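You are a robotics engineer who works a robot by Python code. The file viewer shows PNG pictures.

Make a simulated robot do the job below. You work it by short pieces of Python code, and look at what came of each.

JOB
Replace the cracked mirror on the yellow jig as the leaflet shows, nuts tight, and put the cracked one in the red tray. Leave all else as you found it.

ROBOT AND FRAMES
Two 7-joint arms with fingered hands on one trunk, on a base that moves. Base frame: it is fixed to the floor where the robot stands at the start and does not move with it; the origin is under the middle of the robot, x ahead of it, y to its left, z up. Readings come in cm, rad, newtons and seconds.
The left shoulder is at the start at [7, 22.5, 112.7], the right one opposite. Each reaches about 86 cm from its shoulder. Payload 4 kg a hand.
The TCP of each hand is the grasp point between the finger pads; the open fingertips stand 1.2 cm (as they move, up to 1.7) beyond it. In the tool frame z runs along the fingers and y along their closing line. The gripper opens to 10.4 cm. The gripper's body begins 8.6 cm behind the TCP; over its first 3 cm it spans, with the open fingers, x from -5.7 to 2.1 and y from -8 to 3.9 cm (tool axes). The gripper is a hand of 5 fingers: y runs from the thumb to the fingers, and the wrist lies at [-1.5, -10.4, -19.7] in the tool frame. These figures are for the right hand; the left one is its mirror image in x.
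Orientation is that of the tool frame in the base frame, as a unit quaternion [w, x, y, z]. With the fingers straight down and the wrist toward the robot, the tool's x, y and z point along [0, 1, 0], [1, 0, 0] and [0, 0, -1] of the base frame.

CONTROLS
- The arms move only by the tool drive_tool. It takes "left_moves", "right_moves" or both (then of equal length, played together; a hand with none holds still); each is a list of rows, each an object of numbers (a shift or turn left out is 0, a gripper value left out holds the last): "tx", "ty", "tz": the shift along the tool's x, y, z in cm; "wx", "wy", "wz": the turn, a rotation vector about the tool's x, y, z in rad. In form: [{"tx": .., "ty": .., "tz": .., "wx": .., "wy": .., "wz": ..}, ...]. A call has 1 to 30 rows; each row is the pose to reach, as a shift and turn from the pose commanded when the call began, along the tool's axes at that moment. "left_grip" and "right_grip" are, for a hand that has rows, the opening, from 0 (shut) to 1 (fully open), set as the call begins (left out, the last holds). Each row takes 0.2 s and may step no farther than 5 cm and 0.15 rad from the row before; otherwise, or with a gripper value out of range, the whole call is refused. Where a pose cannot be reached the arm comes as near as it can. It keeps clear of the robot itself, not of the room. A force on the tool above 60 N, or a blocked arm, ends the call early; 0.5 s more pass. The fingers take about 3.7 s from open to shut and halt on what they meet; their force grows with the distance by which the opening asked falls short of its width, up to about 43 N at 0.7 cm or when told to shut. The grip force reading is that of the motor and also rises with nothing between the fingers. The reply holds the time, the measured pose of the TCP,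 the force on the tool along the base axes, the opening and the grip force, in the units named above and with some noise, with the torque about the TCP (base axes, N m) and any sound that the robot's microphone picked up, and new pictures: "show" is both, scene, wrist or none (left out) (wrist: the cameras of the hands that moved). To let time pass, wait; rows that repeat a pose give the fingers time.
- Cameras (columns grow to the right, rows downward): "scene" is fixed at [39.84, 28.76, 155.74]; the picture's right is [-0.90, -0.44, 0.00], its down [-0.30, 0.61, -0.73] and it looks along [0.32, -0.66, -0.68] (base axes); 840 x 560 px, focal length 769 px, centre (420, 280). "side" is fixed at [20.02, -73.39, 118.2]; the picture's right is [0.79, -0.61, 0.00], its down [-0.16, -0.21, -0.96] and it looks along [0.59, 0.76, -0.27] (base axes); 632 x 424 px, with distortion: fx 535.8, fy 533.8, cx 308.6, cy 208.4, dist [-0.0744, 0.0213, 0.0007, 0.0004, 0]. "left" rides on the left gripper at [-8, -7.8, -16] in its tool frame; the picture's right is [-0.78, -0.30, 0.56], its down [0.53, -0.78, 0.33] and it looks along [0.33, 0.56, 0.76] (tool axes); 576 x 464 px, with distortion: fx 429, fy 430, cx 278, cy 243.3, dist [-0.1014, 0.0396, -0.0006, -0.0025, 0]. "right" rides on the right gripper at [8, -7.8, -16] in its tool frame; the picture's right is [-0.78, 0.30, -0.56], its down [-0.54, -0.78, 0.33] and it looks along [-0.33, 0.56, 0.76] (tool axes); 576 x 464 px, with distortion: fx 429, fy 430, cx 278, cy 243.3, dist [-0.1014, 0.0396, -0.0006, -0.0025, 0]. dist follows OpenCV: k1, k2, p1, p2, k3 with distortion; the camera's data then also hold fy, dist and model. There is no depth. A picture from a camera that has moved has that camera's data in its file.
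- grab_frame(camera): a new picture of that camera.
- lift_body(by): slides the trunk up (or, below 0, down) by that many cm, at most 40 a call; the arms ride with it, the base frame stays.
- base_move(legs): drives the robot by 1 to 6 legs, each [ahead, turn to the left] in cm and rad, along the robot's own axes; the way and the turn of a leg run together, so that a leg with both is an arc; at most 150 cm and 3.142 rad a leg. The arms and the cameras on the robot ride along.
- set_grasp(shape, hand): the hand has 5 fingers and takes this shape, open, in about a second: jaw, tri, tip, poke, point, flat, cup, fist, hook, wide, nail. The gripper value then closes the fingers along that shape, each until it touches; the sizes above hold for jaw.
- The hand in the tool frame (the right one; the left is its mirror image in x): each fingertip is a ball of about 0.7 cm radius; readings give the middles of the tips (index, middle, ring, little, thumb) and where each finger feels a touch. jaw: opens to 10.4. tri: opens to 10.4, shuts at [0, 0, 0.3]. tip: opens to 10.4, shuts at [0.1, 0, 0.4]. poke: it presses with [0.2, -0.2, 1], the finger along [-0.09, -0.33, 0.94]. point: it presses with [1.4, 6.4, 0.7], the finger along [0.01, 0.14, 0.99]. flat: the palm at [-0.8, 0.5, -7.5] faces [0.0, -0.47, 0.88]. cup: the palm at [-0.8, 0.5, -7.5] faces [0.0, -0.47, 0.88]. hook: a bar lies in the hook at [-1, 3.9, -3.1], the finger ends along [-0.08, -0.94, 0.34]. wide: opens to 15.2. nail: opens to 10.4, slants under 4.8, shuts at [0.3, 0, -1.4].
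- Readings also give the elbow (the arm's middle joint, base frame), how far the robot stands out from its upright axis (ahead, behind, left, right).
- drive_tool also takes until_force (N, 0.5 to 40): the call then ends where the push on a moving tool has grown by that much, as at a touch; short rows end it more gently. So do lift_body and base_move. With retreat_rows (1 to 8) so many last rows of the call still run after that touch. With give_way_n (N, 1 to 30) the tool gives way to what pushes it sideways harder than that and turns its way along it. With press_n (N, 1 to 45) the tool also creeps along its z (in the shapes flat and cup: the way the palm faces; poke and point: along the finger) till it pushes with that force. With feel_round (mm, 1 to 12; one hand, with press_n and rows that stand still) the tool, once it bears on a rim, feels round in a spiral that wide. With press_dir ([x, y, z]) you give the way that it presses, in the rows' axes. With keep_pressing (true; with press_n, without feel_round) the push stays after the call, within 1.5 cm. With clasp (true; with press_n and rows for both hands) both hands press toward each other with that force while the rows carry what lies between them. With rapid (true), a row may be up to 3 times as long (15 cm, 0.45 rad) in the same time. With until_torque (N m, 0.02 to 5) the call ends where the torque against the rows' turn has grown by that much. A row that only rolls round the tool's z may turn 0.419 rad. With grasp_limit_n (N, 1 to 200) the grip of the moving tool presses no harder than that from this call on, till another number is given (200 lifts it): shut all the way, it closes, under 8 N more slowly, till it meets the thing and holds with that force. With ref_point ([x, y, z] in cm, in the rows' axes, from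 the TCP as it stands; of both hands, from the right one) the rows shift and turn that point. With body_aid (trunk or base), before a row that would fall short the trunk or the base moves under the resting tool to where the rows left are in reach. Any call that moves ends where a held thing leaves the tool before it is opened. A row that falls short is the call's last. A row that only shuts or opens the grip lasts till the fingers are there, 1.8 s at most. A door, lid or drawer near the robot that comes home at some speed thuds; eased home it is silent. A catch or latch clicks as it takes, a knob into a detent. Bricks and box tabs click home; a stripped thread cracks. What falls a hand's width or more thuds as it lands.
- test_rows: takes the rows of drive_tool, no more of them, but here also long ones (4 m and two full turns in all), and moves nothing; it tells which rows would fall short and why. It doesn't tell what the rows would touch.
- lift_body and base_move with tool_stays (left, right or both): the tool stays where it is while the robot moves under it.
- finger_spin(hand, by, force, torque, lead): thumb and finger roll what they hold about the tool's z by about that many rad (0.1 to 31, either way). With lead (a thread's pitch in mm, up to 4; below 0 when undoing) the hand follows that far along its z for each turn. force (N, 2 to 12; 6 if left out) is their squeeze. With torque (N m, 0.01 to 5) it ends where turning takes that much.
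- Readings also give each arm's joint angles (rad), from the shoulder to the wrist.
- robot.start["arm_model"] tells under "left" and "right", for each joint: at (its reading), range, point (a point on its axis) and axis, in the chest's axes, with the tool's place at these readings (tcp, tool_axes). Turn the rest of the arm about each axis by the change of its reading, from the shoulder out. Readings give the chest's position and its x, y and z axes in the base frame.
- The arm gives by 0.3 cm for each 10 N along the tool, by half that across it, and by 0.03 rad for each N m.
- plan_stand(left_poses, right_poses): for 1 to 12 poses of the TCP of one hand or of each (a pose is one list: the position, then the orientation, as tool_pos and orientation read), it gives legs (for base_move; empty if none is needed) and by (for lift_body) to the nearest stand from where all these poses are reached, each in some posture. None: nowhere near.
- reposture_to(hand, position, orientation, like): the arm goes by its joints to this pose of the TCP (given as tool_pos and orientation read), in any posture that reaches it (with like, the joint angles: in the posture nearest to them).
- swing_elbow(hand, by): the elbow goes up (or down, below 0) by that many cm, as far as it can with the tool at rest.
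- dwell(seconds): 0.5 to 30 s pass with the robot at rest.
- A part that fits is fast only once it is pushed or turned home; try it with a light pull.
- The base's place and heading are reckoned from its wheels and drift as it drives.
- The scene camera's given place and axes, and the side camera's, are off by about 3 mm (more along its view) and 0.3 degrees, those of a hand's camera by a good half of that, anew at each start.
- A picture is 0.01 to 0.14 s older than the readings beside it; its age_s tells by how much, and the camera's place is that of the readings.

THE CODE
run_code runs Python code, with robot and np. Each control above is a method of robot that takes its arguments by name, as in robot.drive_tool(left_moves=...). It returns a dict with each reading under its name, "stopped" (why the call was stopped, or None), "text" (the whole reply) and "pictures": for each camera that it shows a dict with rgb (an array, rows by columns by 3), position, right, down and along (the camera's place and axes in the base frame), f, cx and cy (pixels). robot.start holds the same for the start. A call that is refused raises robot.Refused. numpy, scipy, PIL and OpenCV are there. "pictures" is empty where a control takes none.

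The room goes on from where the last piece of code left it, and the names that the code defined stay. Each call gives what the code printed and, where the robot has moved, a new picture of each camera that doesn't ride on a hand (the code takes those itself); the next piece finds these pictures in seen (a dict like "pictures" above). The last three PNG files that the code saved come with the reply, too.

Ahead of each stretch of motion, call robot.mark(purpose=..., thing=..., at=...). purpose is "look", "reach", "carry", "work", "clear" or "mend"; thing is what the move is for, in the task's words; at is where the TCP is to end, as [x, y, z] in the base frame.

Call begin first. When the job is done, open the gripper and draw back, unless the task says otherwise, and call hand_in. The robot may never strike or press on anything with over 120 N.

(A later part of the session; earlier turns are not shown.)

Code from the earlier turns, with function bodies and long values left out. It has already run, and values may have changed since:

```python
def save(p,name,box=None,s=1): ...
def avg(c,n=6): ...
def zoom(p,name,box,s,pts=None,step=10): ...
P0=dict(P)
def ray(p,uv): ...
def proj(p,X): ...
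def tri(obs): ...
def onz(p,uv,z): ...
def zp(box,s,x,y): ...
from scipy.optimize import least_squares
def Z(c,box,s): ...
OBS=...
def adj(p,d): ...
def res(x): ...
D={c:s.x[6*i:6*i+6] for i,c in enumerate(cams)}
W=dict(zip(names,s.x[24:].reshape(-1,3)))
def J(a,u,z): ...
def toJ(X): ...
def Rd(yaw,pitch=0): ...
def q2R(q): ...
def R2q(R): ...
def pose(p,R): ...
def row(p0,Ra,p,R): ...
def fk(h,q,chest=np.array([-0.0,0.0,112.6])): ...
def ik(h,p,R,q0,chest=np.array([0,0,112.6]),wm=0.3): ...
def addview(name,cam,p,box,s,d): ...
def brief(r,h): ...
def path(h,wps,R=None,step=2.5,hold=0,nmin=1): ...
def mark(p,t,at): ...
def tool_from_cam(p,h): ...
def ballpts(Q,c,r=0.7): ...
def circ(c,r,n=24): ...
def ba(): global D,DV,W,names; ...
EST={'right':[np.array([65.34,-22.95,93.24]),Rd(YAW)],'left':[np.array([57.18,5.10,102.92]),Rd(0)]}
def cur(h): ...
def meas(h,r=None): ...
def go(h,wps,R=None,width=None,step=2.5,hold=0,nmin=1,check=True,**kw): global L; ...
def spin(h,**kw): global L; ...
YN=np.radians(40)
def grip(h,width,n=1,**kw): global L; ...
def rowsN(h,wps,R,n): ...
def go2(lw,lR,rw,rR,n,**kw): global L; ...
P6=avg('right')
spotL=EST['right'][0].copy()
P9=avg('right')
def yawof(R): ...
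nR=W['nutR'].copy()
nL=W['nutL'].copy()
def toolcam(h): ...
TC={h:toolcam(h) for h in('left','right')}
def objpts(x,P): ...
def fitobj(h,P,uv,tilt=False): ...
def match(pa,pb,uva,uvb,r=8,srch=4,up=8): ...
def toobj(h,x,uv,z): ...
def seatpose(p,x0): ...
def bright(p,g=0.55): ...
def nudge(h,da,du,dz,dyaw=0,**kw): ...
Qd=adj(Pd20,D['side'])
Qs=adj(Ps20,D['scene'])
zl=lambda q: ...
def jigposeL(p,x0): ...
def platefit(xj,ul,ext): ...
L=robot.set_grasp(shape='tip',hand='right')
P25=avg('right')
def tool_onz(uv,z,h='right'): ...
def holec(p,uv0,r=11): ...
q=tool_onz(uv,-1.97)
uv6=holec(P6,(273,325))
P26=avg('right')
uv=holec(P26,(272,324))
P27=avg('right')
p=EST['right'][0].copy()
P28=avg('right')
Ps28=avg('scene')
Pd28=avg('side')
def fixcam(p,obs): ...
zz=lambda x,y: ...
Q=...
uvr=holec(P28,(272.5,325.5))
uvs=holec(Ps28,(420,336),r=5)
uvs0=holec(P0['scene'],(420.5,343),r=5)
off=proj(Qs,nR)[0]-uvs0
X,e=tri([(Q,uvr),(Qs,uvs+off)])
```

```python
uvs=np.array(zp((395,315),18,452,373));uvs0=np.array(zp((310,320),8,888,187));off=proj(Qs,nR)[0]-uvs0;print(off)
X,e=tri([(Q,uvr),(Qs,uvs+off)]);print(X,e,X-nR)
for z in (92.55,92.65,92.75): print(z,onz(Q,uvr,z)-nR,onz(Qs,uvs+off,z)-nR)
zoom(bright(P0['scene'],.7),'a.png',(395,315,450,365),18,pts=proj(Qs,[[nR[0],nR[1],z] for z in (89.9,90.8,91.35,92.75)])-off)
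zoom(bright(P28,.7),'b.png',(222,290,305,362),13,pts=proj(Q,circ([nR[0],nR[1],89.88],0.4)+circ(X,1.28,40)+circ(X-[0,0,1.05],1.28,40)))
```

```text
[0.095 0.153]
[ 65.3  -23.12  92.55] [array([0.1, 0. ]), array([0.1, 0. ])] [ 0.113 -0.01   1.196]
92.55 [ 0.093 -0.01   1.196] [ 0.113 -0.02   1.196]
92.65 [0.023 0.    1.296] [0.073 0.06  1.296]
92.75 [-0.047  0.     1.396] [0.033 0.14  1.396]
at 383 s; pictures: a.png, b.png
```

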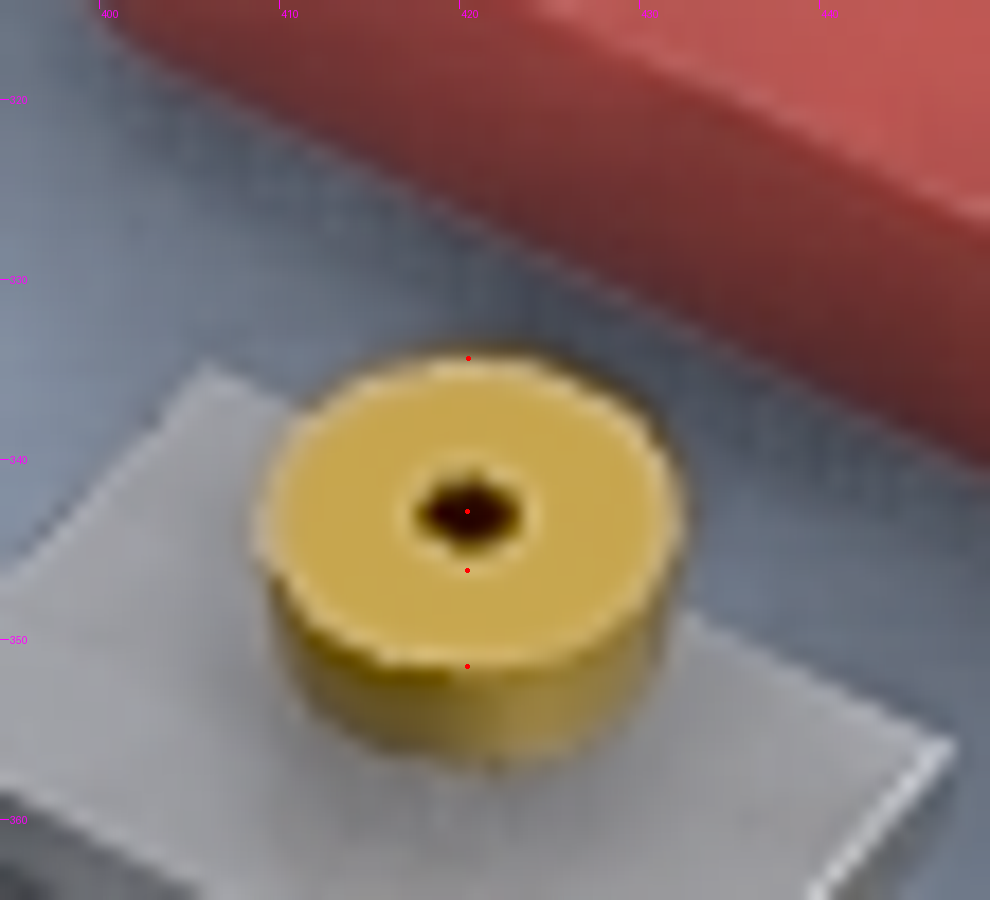

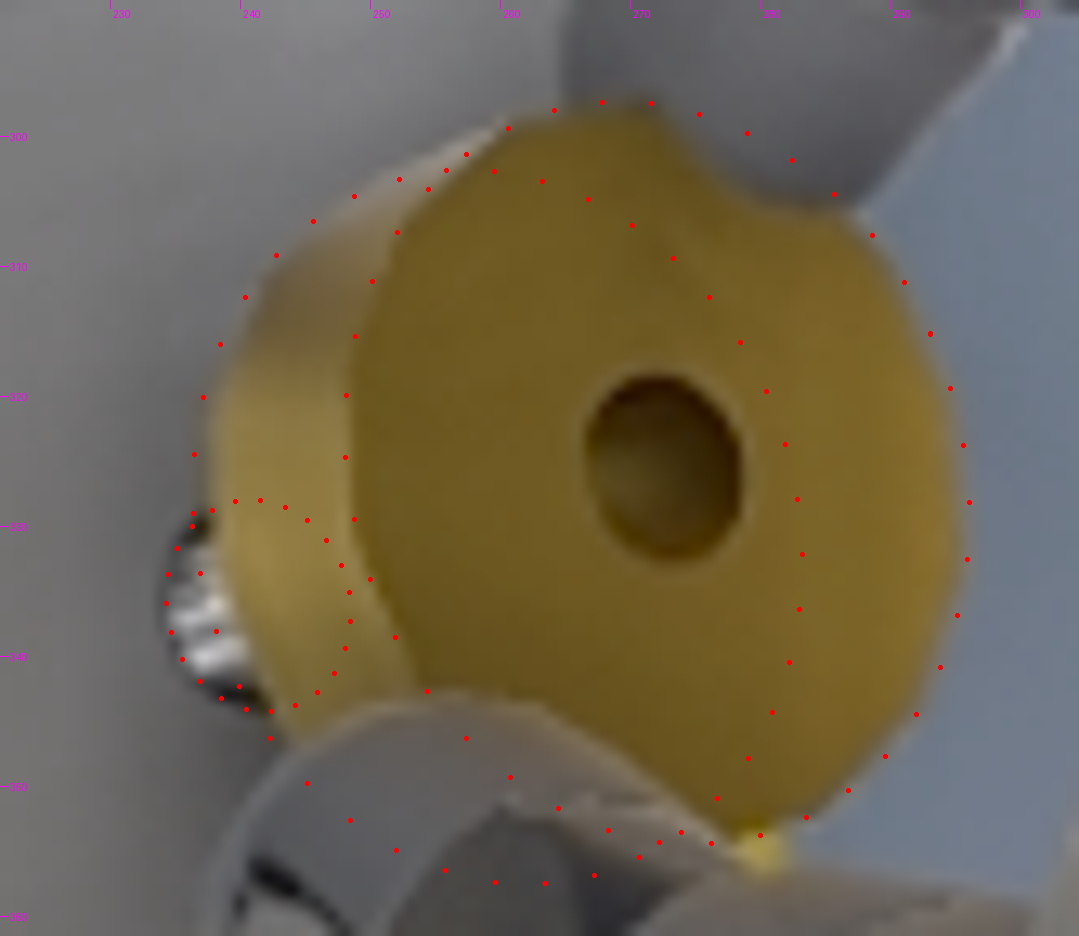

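```python
p,R=cur('right');d=np.array([-0.10,0.0,0])
rows=[row(p,R,p+d+[0,0,-z],R) for z in (0.08,0.18,0.3,0.42,0.54,0.66,0.78,0.9,1.02,1.14,1.26)]
L=robot.drive_tool(right_moves=rows,until_force=2.5);brief(L,'right')
EST['right']=[meas('right'),R];print(EST['right'][0])
P29=avg('right');Ps29=avg('scene');Pd29=avg('side')
zoom(bright(Ps29,.7),'a.png',(395,315,450,365),18,pts=proj(Qs,[[nR[0],nR[1],z] for z in (89.9,91.35,91.77,92.55)])-off)
zoom(bright(P29,.7),'b.png',(110,200,370,440),5)
```

```text
t 385.6 stop: stopped in row 11 (right hand): the force on the tool changed by as much as was asked; the commanded pose now lies on the row's line, as far along as the tool got | pos [65.17, -23.07, 91.81] J [-0.05 -5.59 91.81] q [0.001, 0.421, 0.907, 0.001] F [-0.4, -1.6, 1.4] T [-0.01, 0.0, -0.02] w 2.35 gf 6.2
  tips [[0.0, 1.65, 0.31], [-0.77, -0.33, -5.74], [-2.49, -0.49, -6.49], [-3.64, -0.63, -6.99], [-0.03, -1.76, 0.13]]
   right_touch : [[0.04, 1.14, 0.32], None, None, None, [0.05, -1.32, 0.23]]
   right joints allow a turn about the tool's z of : [2.967, -1.222]
   stopped in row 11 (right hand) : the force on the tool changed by as much as was asked; the commanded pose now lies on the row's line, as far along as the tool got
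[ 65.147 -23.028  91.735]
at 386 s; pictures: scene, side, a.png, b.png
```

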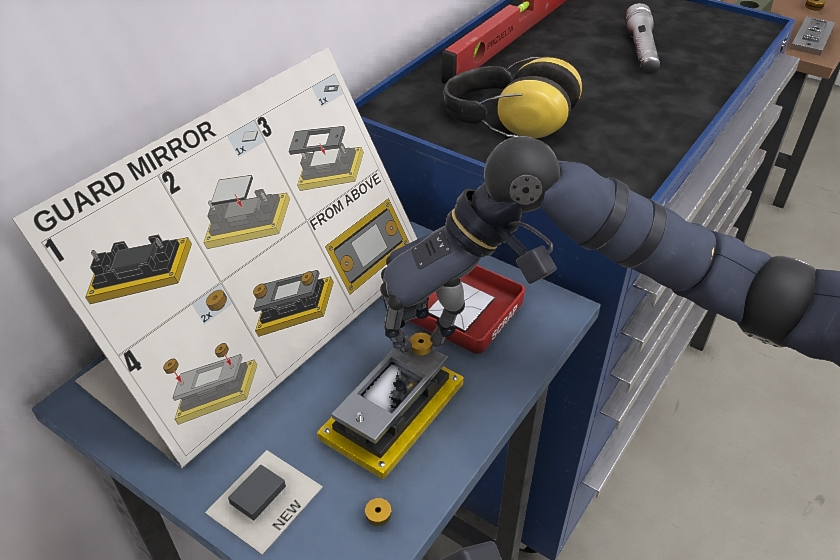

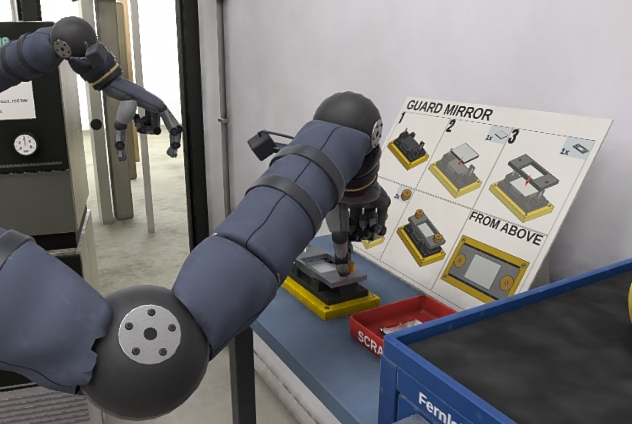

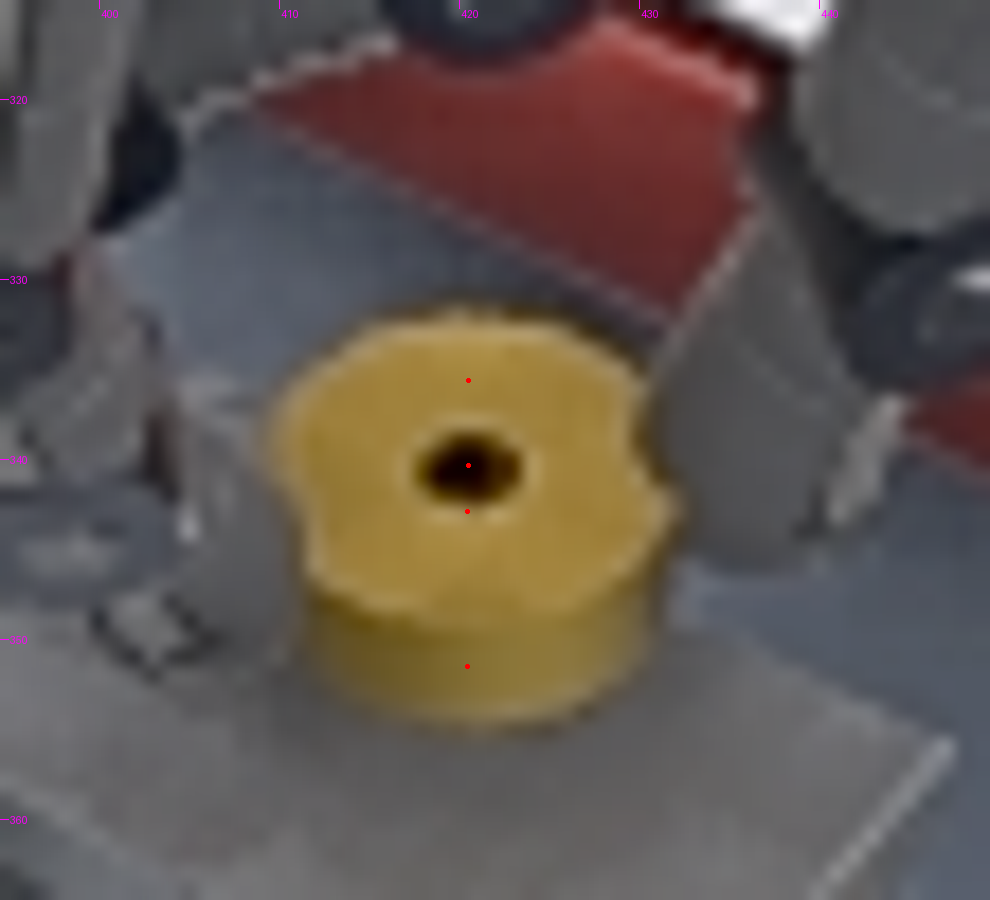

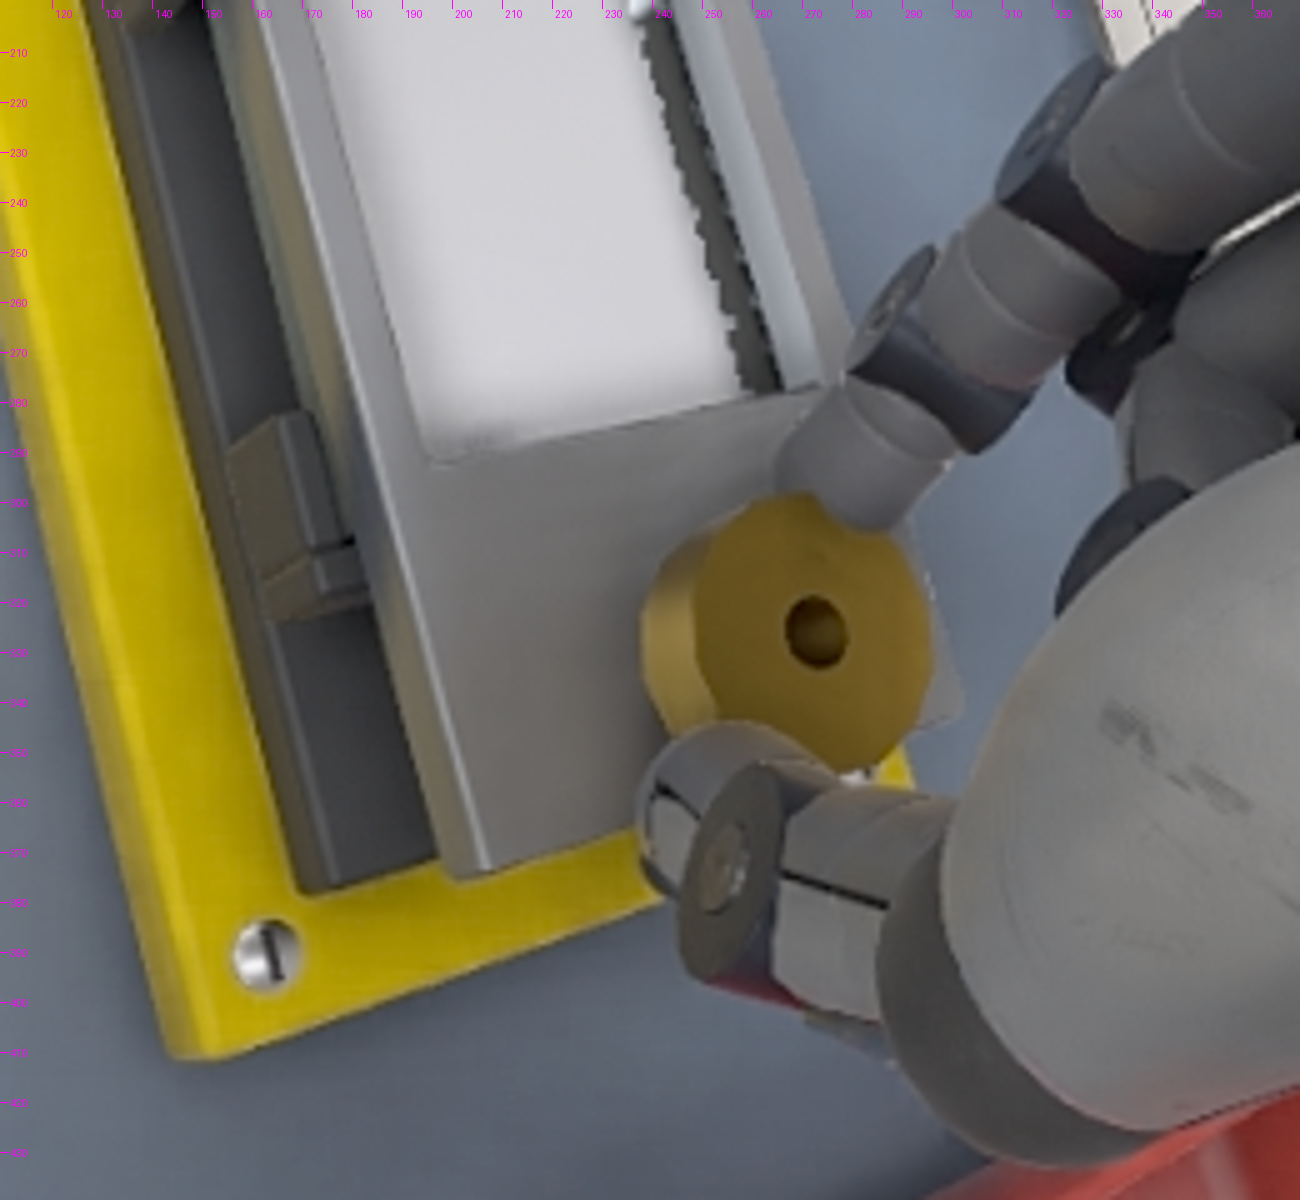

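```python
mark('work','right nut',[nR[0],nR[1],91.3])
spin('right',by=31,force=8,lead=1.0,torque=0.15)
def nutpics(n,key):
    Pr=avg('right');Ps=avg('scene');Pd=avg('side')
    c=proj(Qs,n)[0].round().astype(int);o=proj(Qs,n)[0]-np.array([uv for v,uv in OBS[key] if v=='scene'][0])
    zoom(bright(Ps,.7),'a.png',(c[0]-27,c[1]-25,c[0]+28,c[1]+22),16,pts=proj(Qs,[n+[0,0,z] for z in (0,0.2,0.4)])-o)
    c=proj(Qd,n)[0].round().astype(int);o=proj(Qd,n)[0]-np.array([uv for v,uv in OBS[key] if v=='side'][0])
    zoom(bright(Pd,.7),'b.png',(c[0]-27,c[1]-22,c[0]+28,c[1]+25),16,pts=proj(Qd,[n+[0,0,z] for z in (0,0.2,0.4)])-o)
    zoom(bright(Pr,.7),'c.png',(190,240,350,400),6)
    return Pr,Ps,Pd
N1=nutpics(nR,'nutR')
```

```text
t 444.9 stop: None | pos [65.17, -23.0, 91.38] J [-0.07 -5.52 91.38] q [0.001, 0.421, 0.907, 0.001] F [0.7, 0.5, -0.1] T [0.02, -0.01, -0.02] w 3.26 gf 0.0
  tips [[0.14, 2.07, 0.38], [-0.77, -0.32, -5.1], [-2.63, -0.62, -5.96], [-3.6, -0.72, -6.5], [0.06, -2.38, 0.31]]
   fingers rolled : 21.223
   strokes : 30
  elbow [31.13, -39.52, 98.29] [0.956, 0.565, -0.517, 1.388, 1.063, -1.431, -0.307]
  meas [ 65.17 -23.02  91.35] yaw 40.2 z [ 0.003  0.001 -1.   ]
at 445 s; pictures: scene, side, a.png, b.png, c.png
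```

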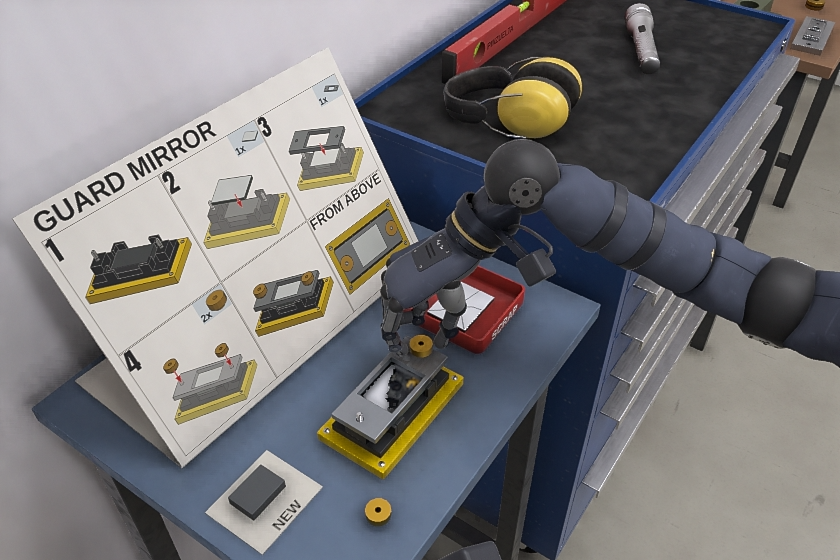

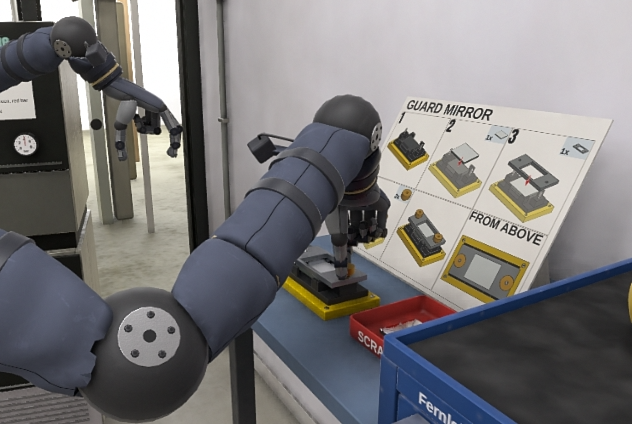

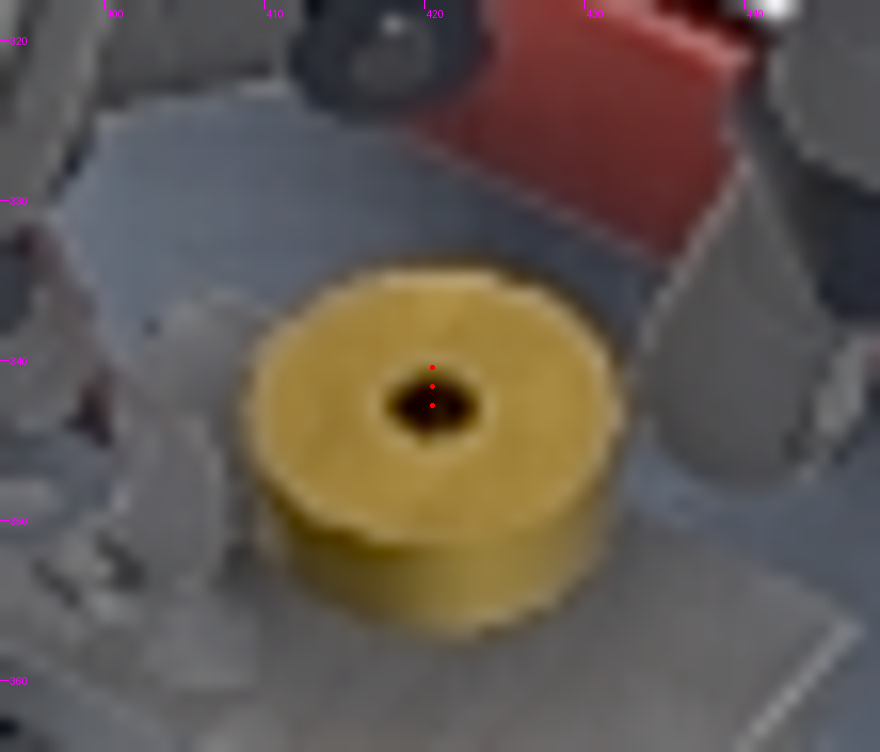

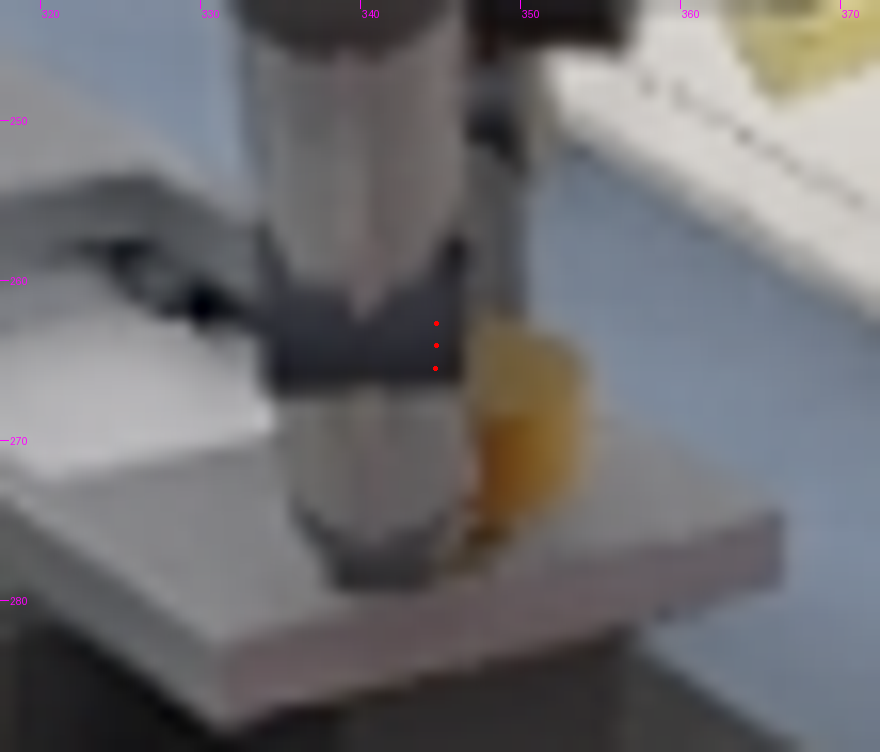

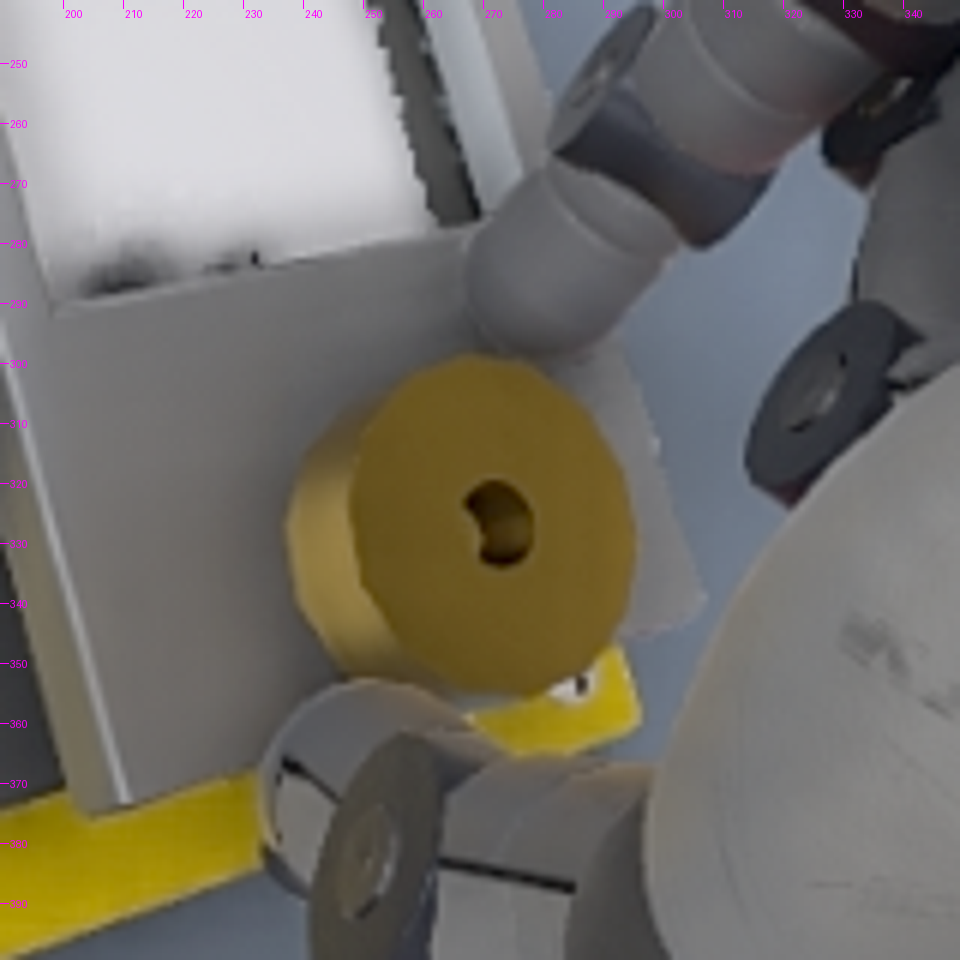

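```python
spin('right',by=12,force=8,lead=1.0,torque=0.15)
print(L['text'][-400:])
N2=nutpics(nR,'nutR')
```

```text
t 471.5 stop: the twist at the wrist rose to the torque asked for | pos [65.17, -22.83, 91.06] J [-0.09 -5.35 91.06] q [0.0, 0.769, 0.639, 0.006] F [0.2, 0.2, 1.4] T [0.01, -0.01, -0.03] w 2.54 gf 0.1
  tips [[0.08, 1.87, 0.36], [-0.77, -0.21, -5.88], [-2.64, -0.39, -6.66], [-3.66, -0.41, -6.99], [-0.16, -2.12, 0.32]]
   left_mean force : [-0.15, -0.13, -0.25]
   right_mean force : [0.99, 1.29, 0.91]
   right_touch : [[0.31, 1.85, 1.05], None, None, None, [0.26, -2.41, 1.25]]
   fingers rolled : 3.84
   strokes : 7
  elbow [31.35, -36.76, 95.72] [0.899, 0.48, -0.569, 1.595, 0.447, -1.609, 0.661]
  meas [ 65.18 -22.75  91.06] yaw -10.6 z [ 0.009  0.008 -1.   ]
.595, 0.447, -1.609, 0.661]
right_elbow: [31.35, -36.76, 95.72]
trunk travel left (down, up): [-62.4, 31.6]
robot x, y, heading: [-0.48, 0.29, 0.0]
stands out: [69.9, 27.0, 54.5, 44.7]
chest position: [-0.02, 0.08, 112.83]
chest axes: [[1.0, -0.0003, -0.0001], [0.0003, 1.0, -0.0001], [0.0001, 0.0001, 1.0]]
fingers rolled: 3.84
strokes: 7
stopped: the twist at the wrist rose to the torque asked for
at 472 s; pictures: scene, side, a.png, b.png, c.png
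```

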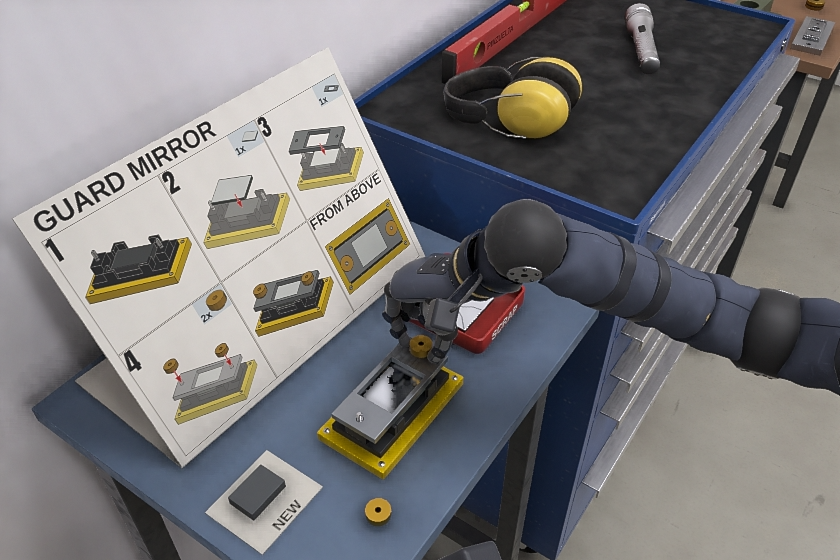

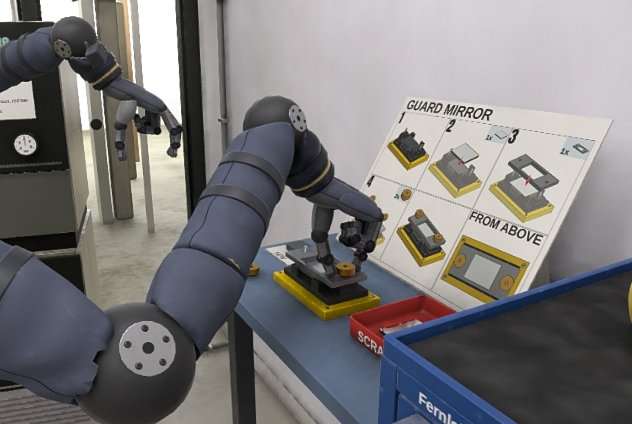

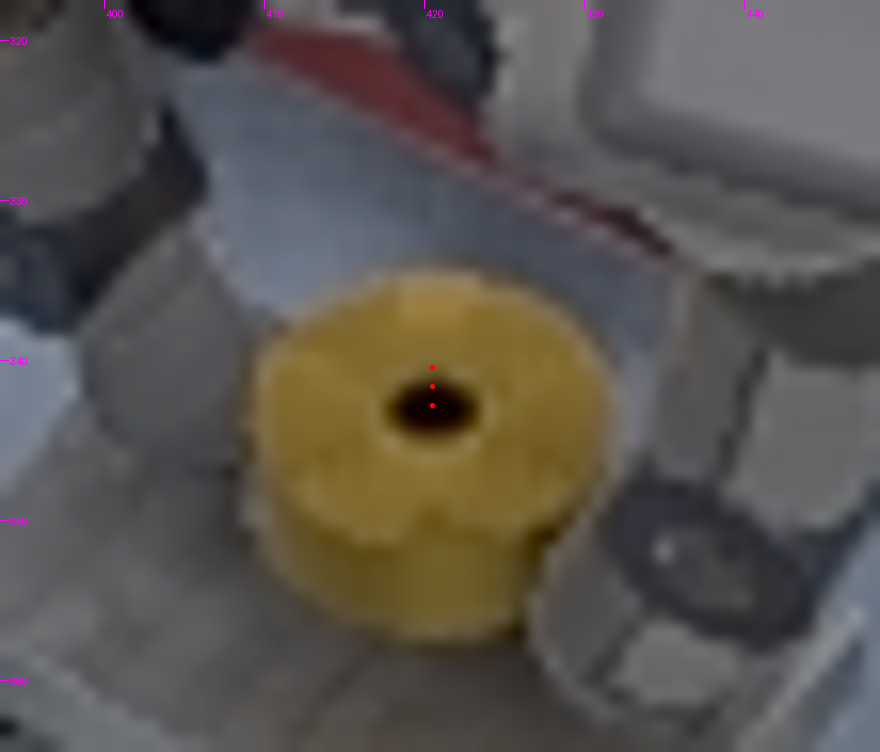

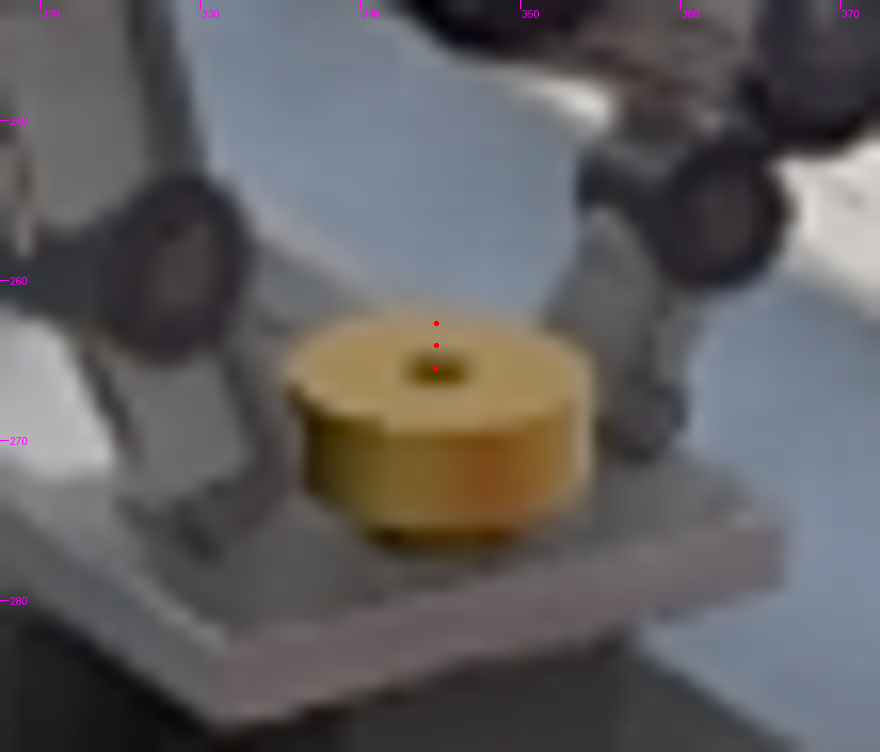

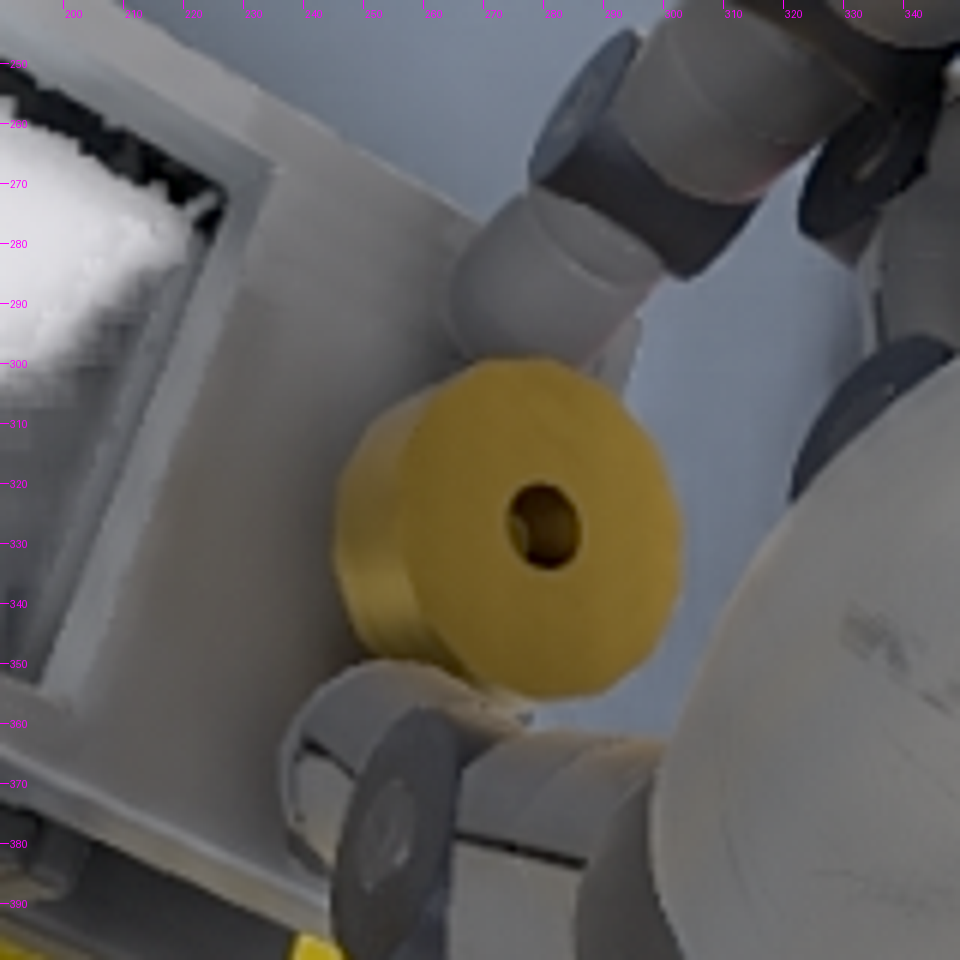

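```python
p=EST['right'][0].copy()
mark('reach','left nut',spotL)
go('right',[p+[0,0,2.3],J(-2,0,94.3),J(-5.8,10,92.8),spotL+[0,0,2.3]],Rd(YN),width=3.9,step=1.7,grasp_limit_n=6)
print(L['right_elbow'],L['right_joint angles'])
P30=avg('right');zoom(P30,'a.png',(190,240,350,400),6)
Ps30=avg('scene');zoom(bright(Ps30,.7),'b.png',(310,320,470,480),7)
uv=holec(P30,(250,335));print(uv,tool_onz(uv,86.58-meas('right')[2]))
uv9=holec(P9,(271,325));print(uv9,tool_onz(uv9,0.2))
```

```text
t 475.5 stop: None | pos [61.47, -5.3, 88.65] J [-6.37 11.43 88.65] q [0.001, 0.423, 0.906, 0.001] F [0.3, 0.5, 0.4] T [-0.02, 0.01, 0.05] w 3.95 gf 0.0
  tips [[-0.07, 2.72, 0.34], [-0.93, -0.42, -4.78], [-2.46, -0.73, -5.58], [-3.67, -0.8, -6.14], [0.01, -2.79, 0.35]]
   right joints allow a turn about the tool's z of : [1.396, -1.571]
  meas [61.5  -5.29 88.69] est [61.28 -5.27 88.66]
[33.2, -31.13, 94.42] [0.913, 0.305, -0.693, 1.553, 0.791, -1.428, 0.052]
code46:9: RuntimeWarning: divide by zero encountered in divide
  w=np.clip((bg-g)/(bg-lo),0,1);w[w<0.3]=0;w[rr>r]=0
code46:9: RuntimeWarning: invalid value encountered in divide
  w=np.clip((bg-g)/(bg-lo),0,1);w[w<0.3]=0;w[rr>r]=0
[nan nan] [   nan    nan -2.112]
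[271.18  324.849] [-0.135  0.076  0.2  ]
at 475 s; pictures: scene, side, a.png, b.png
```

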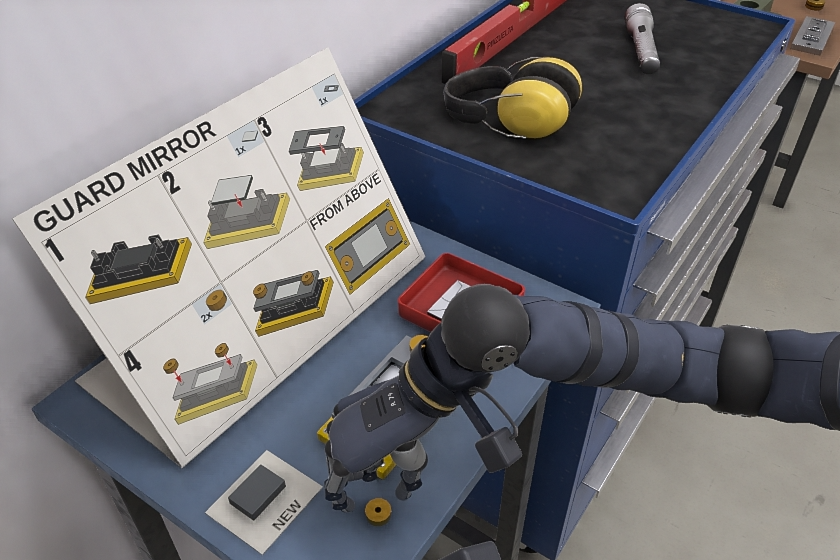

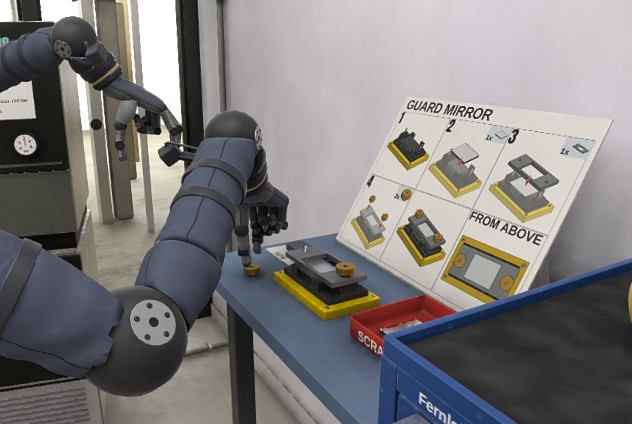

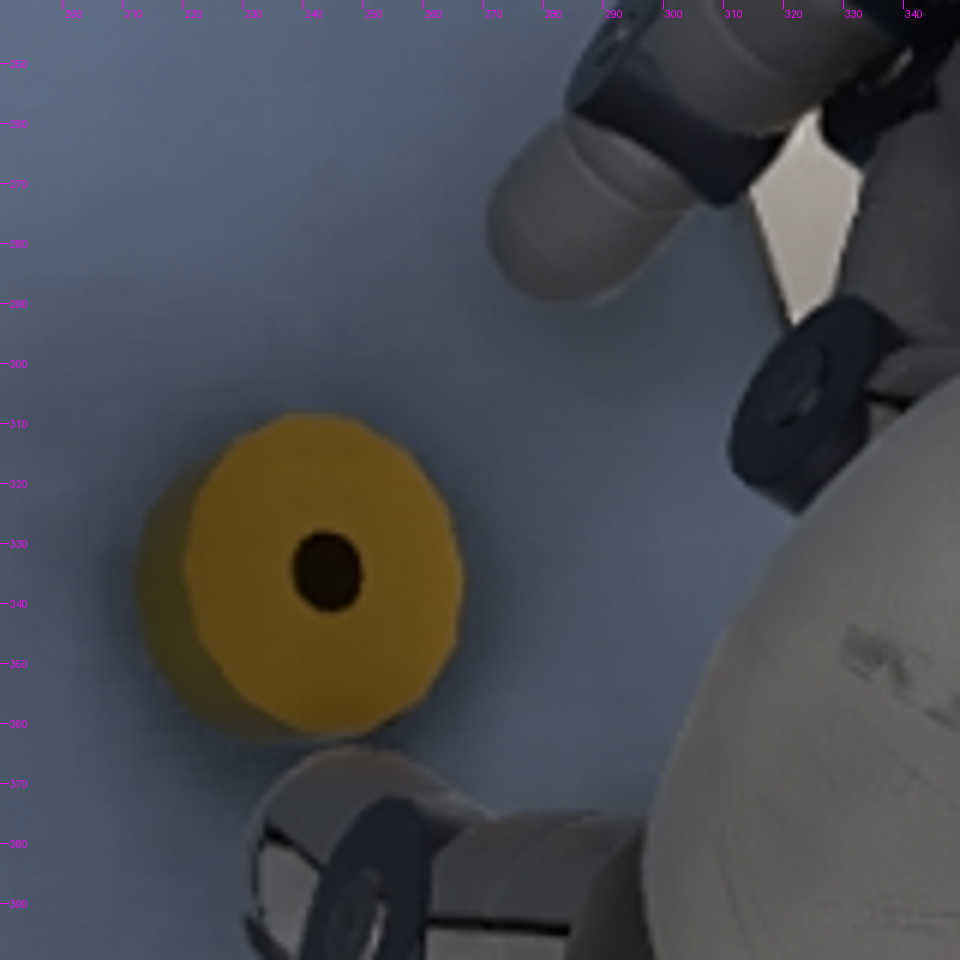

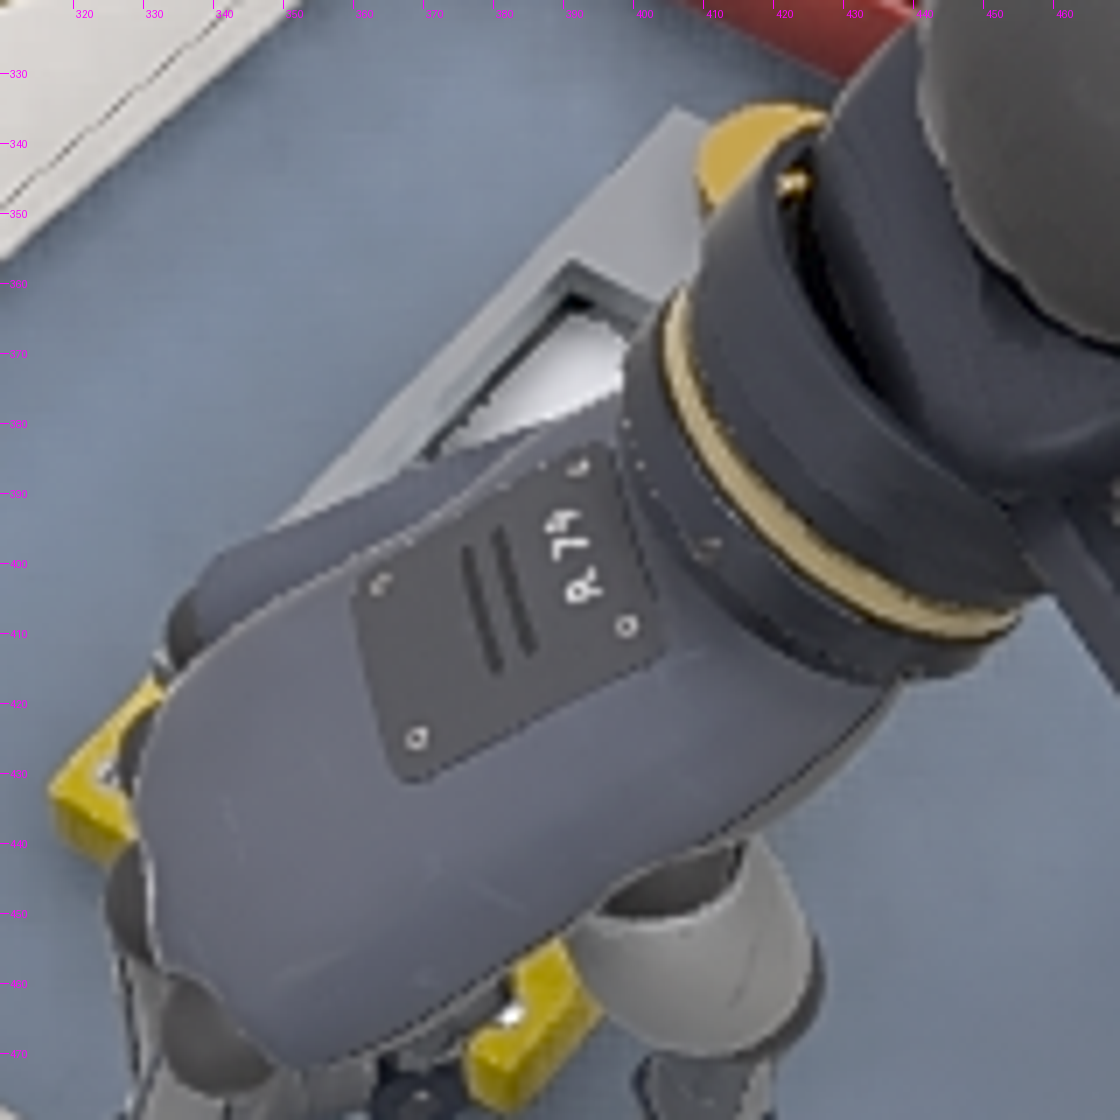

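```python
uv=holec(P30,(244,335));q=tool_onz(uv,-2.06);print(uv,q)
assert np.abs(q[:2]).max()<0.4
EST['right'][0]=np.array([61.48,-5.29,88.68])
nudge('right',q[0]+0.1,q[1],-2.28,step=0.8)
P31=avg('right');uv=holec(P31,(273,324));print(uv,tool_onz(uv,0.2));zoom(P31,'a.png',(190,240,350,400),6)
```

```text
[244.099 334.825] [-0.23   0.135 -2.06 ]
t 476.6 stop: None | pos [61.24, -5.41, 86.29] J [-6.58 11.28 86.29] q [0.0, 0.423, 0.906, 0.0] F [0.7, 0.2, 0.4] T [-0.02, 0.02, -0.01] w 3.95 gf 0.0
  tips [[-0.07, 2.72, 0.34], [-0.93, -0.42, -4.78], [-2.46, -0.73, -5.58], [-3.67, -0.8, -6.14], [0.01, -2.79, 0.35]]
   right joints allow a turn about the tool's z of : [1.571, -1.571]
  meas [61.26 -5.33 86.29] est [61.29 -5.27 86.4 ]
[274.224 324.472] [-0.044 -0.061  0.2  ]
at 477 s; pictures: scene, side, a.png
```

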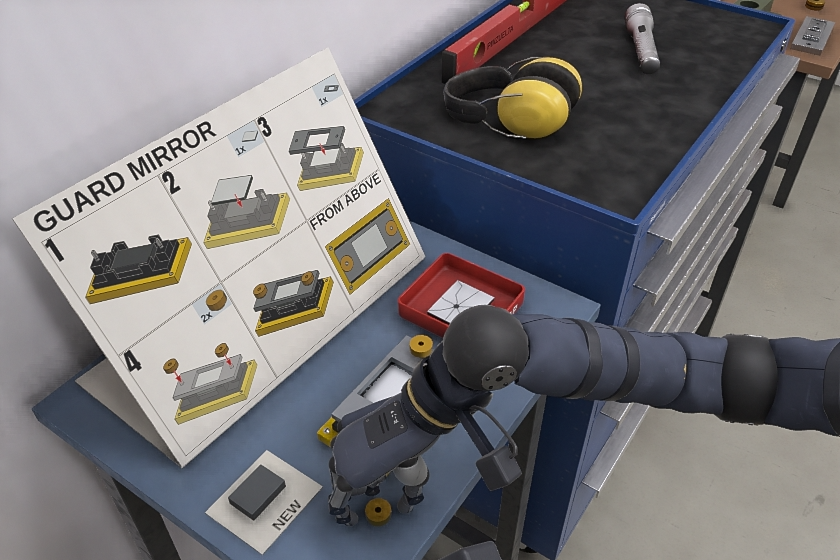

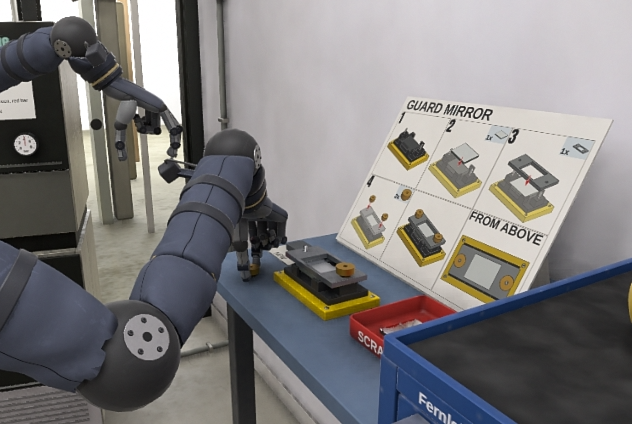

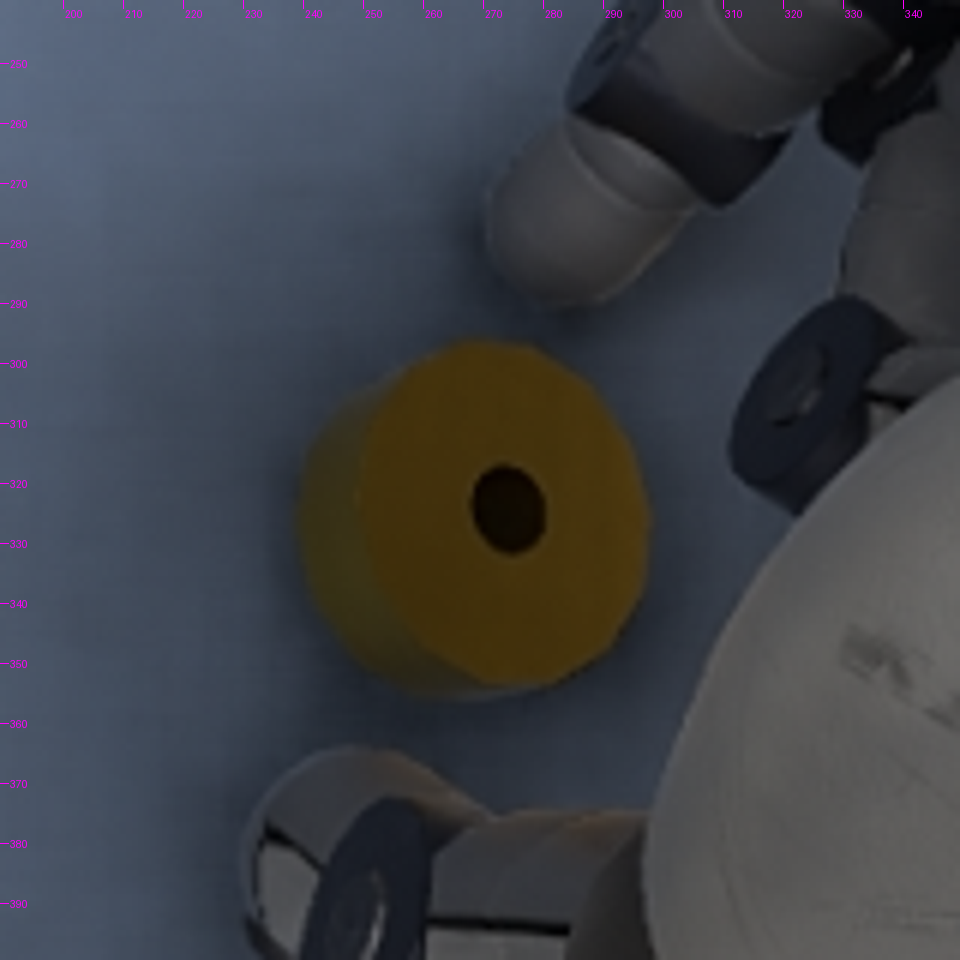

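```python
Pd31=avg('side',12);Ps31=avg('scene',12)
grip('right',1.0,grasp_limit_n=6)
assert L['right_touch'][0] is not None and L['right_touch'][4] is not None
EST['right'][0]=np.array([61.27,-5.31,86.33])
p=EST['right'][0].copy()
mark('carry','left nut',[nL[0],nL[1],91.6])
go('right',[p+[0,0,3.5],J(-4.8,10,93),J(-1.3,6.8,93.8),[nL[0]+0.03,nL[1]+0.04,92.45]],Rd(YN),step=1.4)
P32=avg('right');zoom(bright(P32,.7),'b.png',(110,200,370,440),5,pts=proj(adj(P32,D['right']),[W[k] for k in ['plNL','plFL','scrNL','scrFL','winNL']]))
Ps32=avg('scene');Pd32=avg('side')
uvs0=np.array(zp((310,320),8,392,722));offL=proj(Qs,nL)[0]-uvs0
zoom(bright(Ps32,.7),'a.png',(332,382,387,432),18,pts=proj(Qs,[[nL[0],nL[1],z] for z in (89.85,90.75,91.3,92.55)])-offL)
```

```text
t 477.9 stop: None | pos [61.25, -5.43, 86.32] J [-6.57 11.26 86.32] q [0.001, 0.423, 0.906, 0.001] F [-0.7, -0.2, 0.1] T [0.0, 0.01, 0.05] w 1.91 gf 6.0
  tips [[0.13, 1.56, 0.37], [-0.88, -0.31, -5.29], [-2.5, -0.68, -6.09], [-3.64, -0.8, -6.72], [-0.01, -1.83, 0.24]]
   left_mean force : [-0.14, -0.36, -0.03]
   right_mean force : [0.17, 0.03, -0.17]
   right_touch : [[0.01, 1.11, 0.34], None, None, None, [-0.01, -1.32, 0.36]]
   right joints allow a turn about the tool's z of : [1.571, -1.571]
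t 481.0 stop: None | pos [66.86, -11.95, 92.45] J [-0.05  5.66 92.45] q [0.0, 0.423, 0.906, 0.001] F [-0.4, -0.2, 0.0] T [0.03, 0.01, -0.06] w 1.88 gf 5.4
  tips [[-0.07, 1.59, 0.44], [-0.87, -0.22, -5.81], [-2.49, -0.38, -6.44], [-3.66, -0.48, -7.11], [-0.01, -1.84, 0.22]]
   right_touch : [[0.04, 1.06, 0.4], None, None, None, [-0.1, -1.23, 0.26]]
   right joints allow a turn about the tool's z of : [2.443, -1.047]
  meas [ 66.81 -11.9   92.45] est [ 66.89 -12.01  92.45]
at 481 s; pictures: scene, side, b.png, a.png
```

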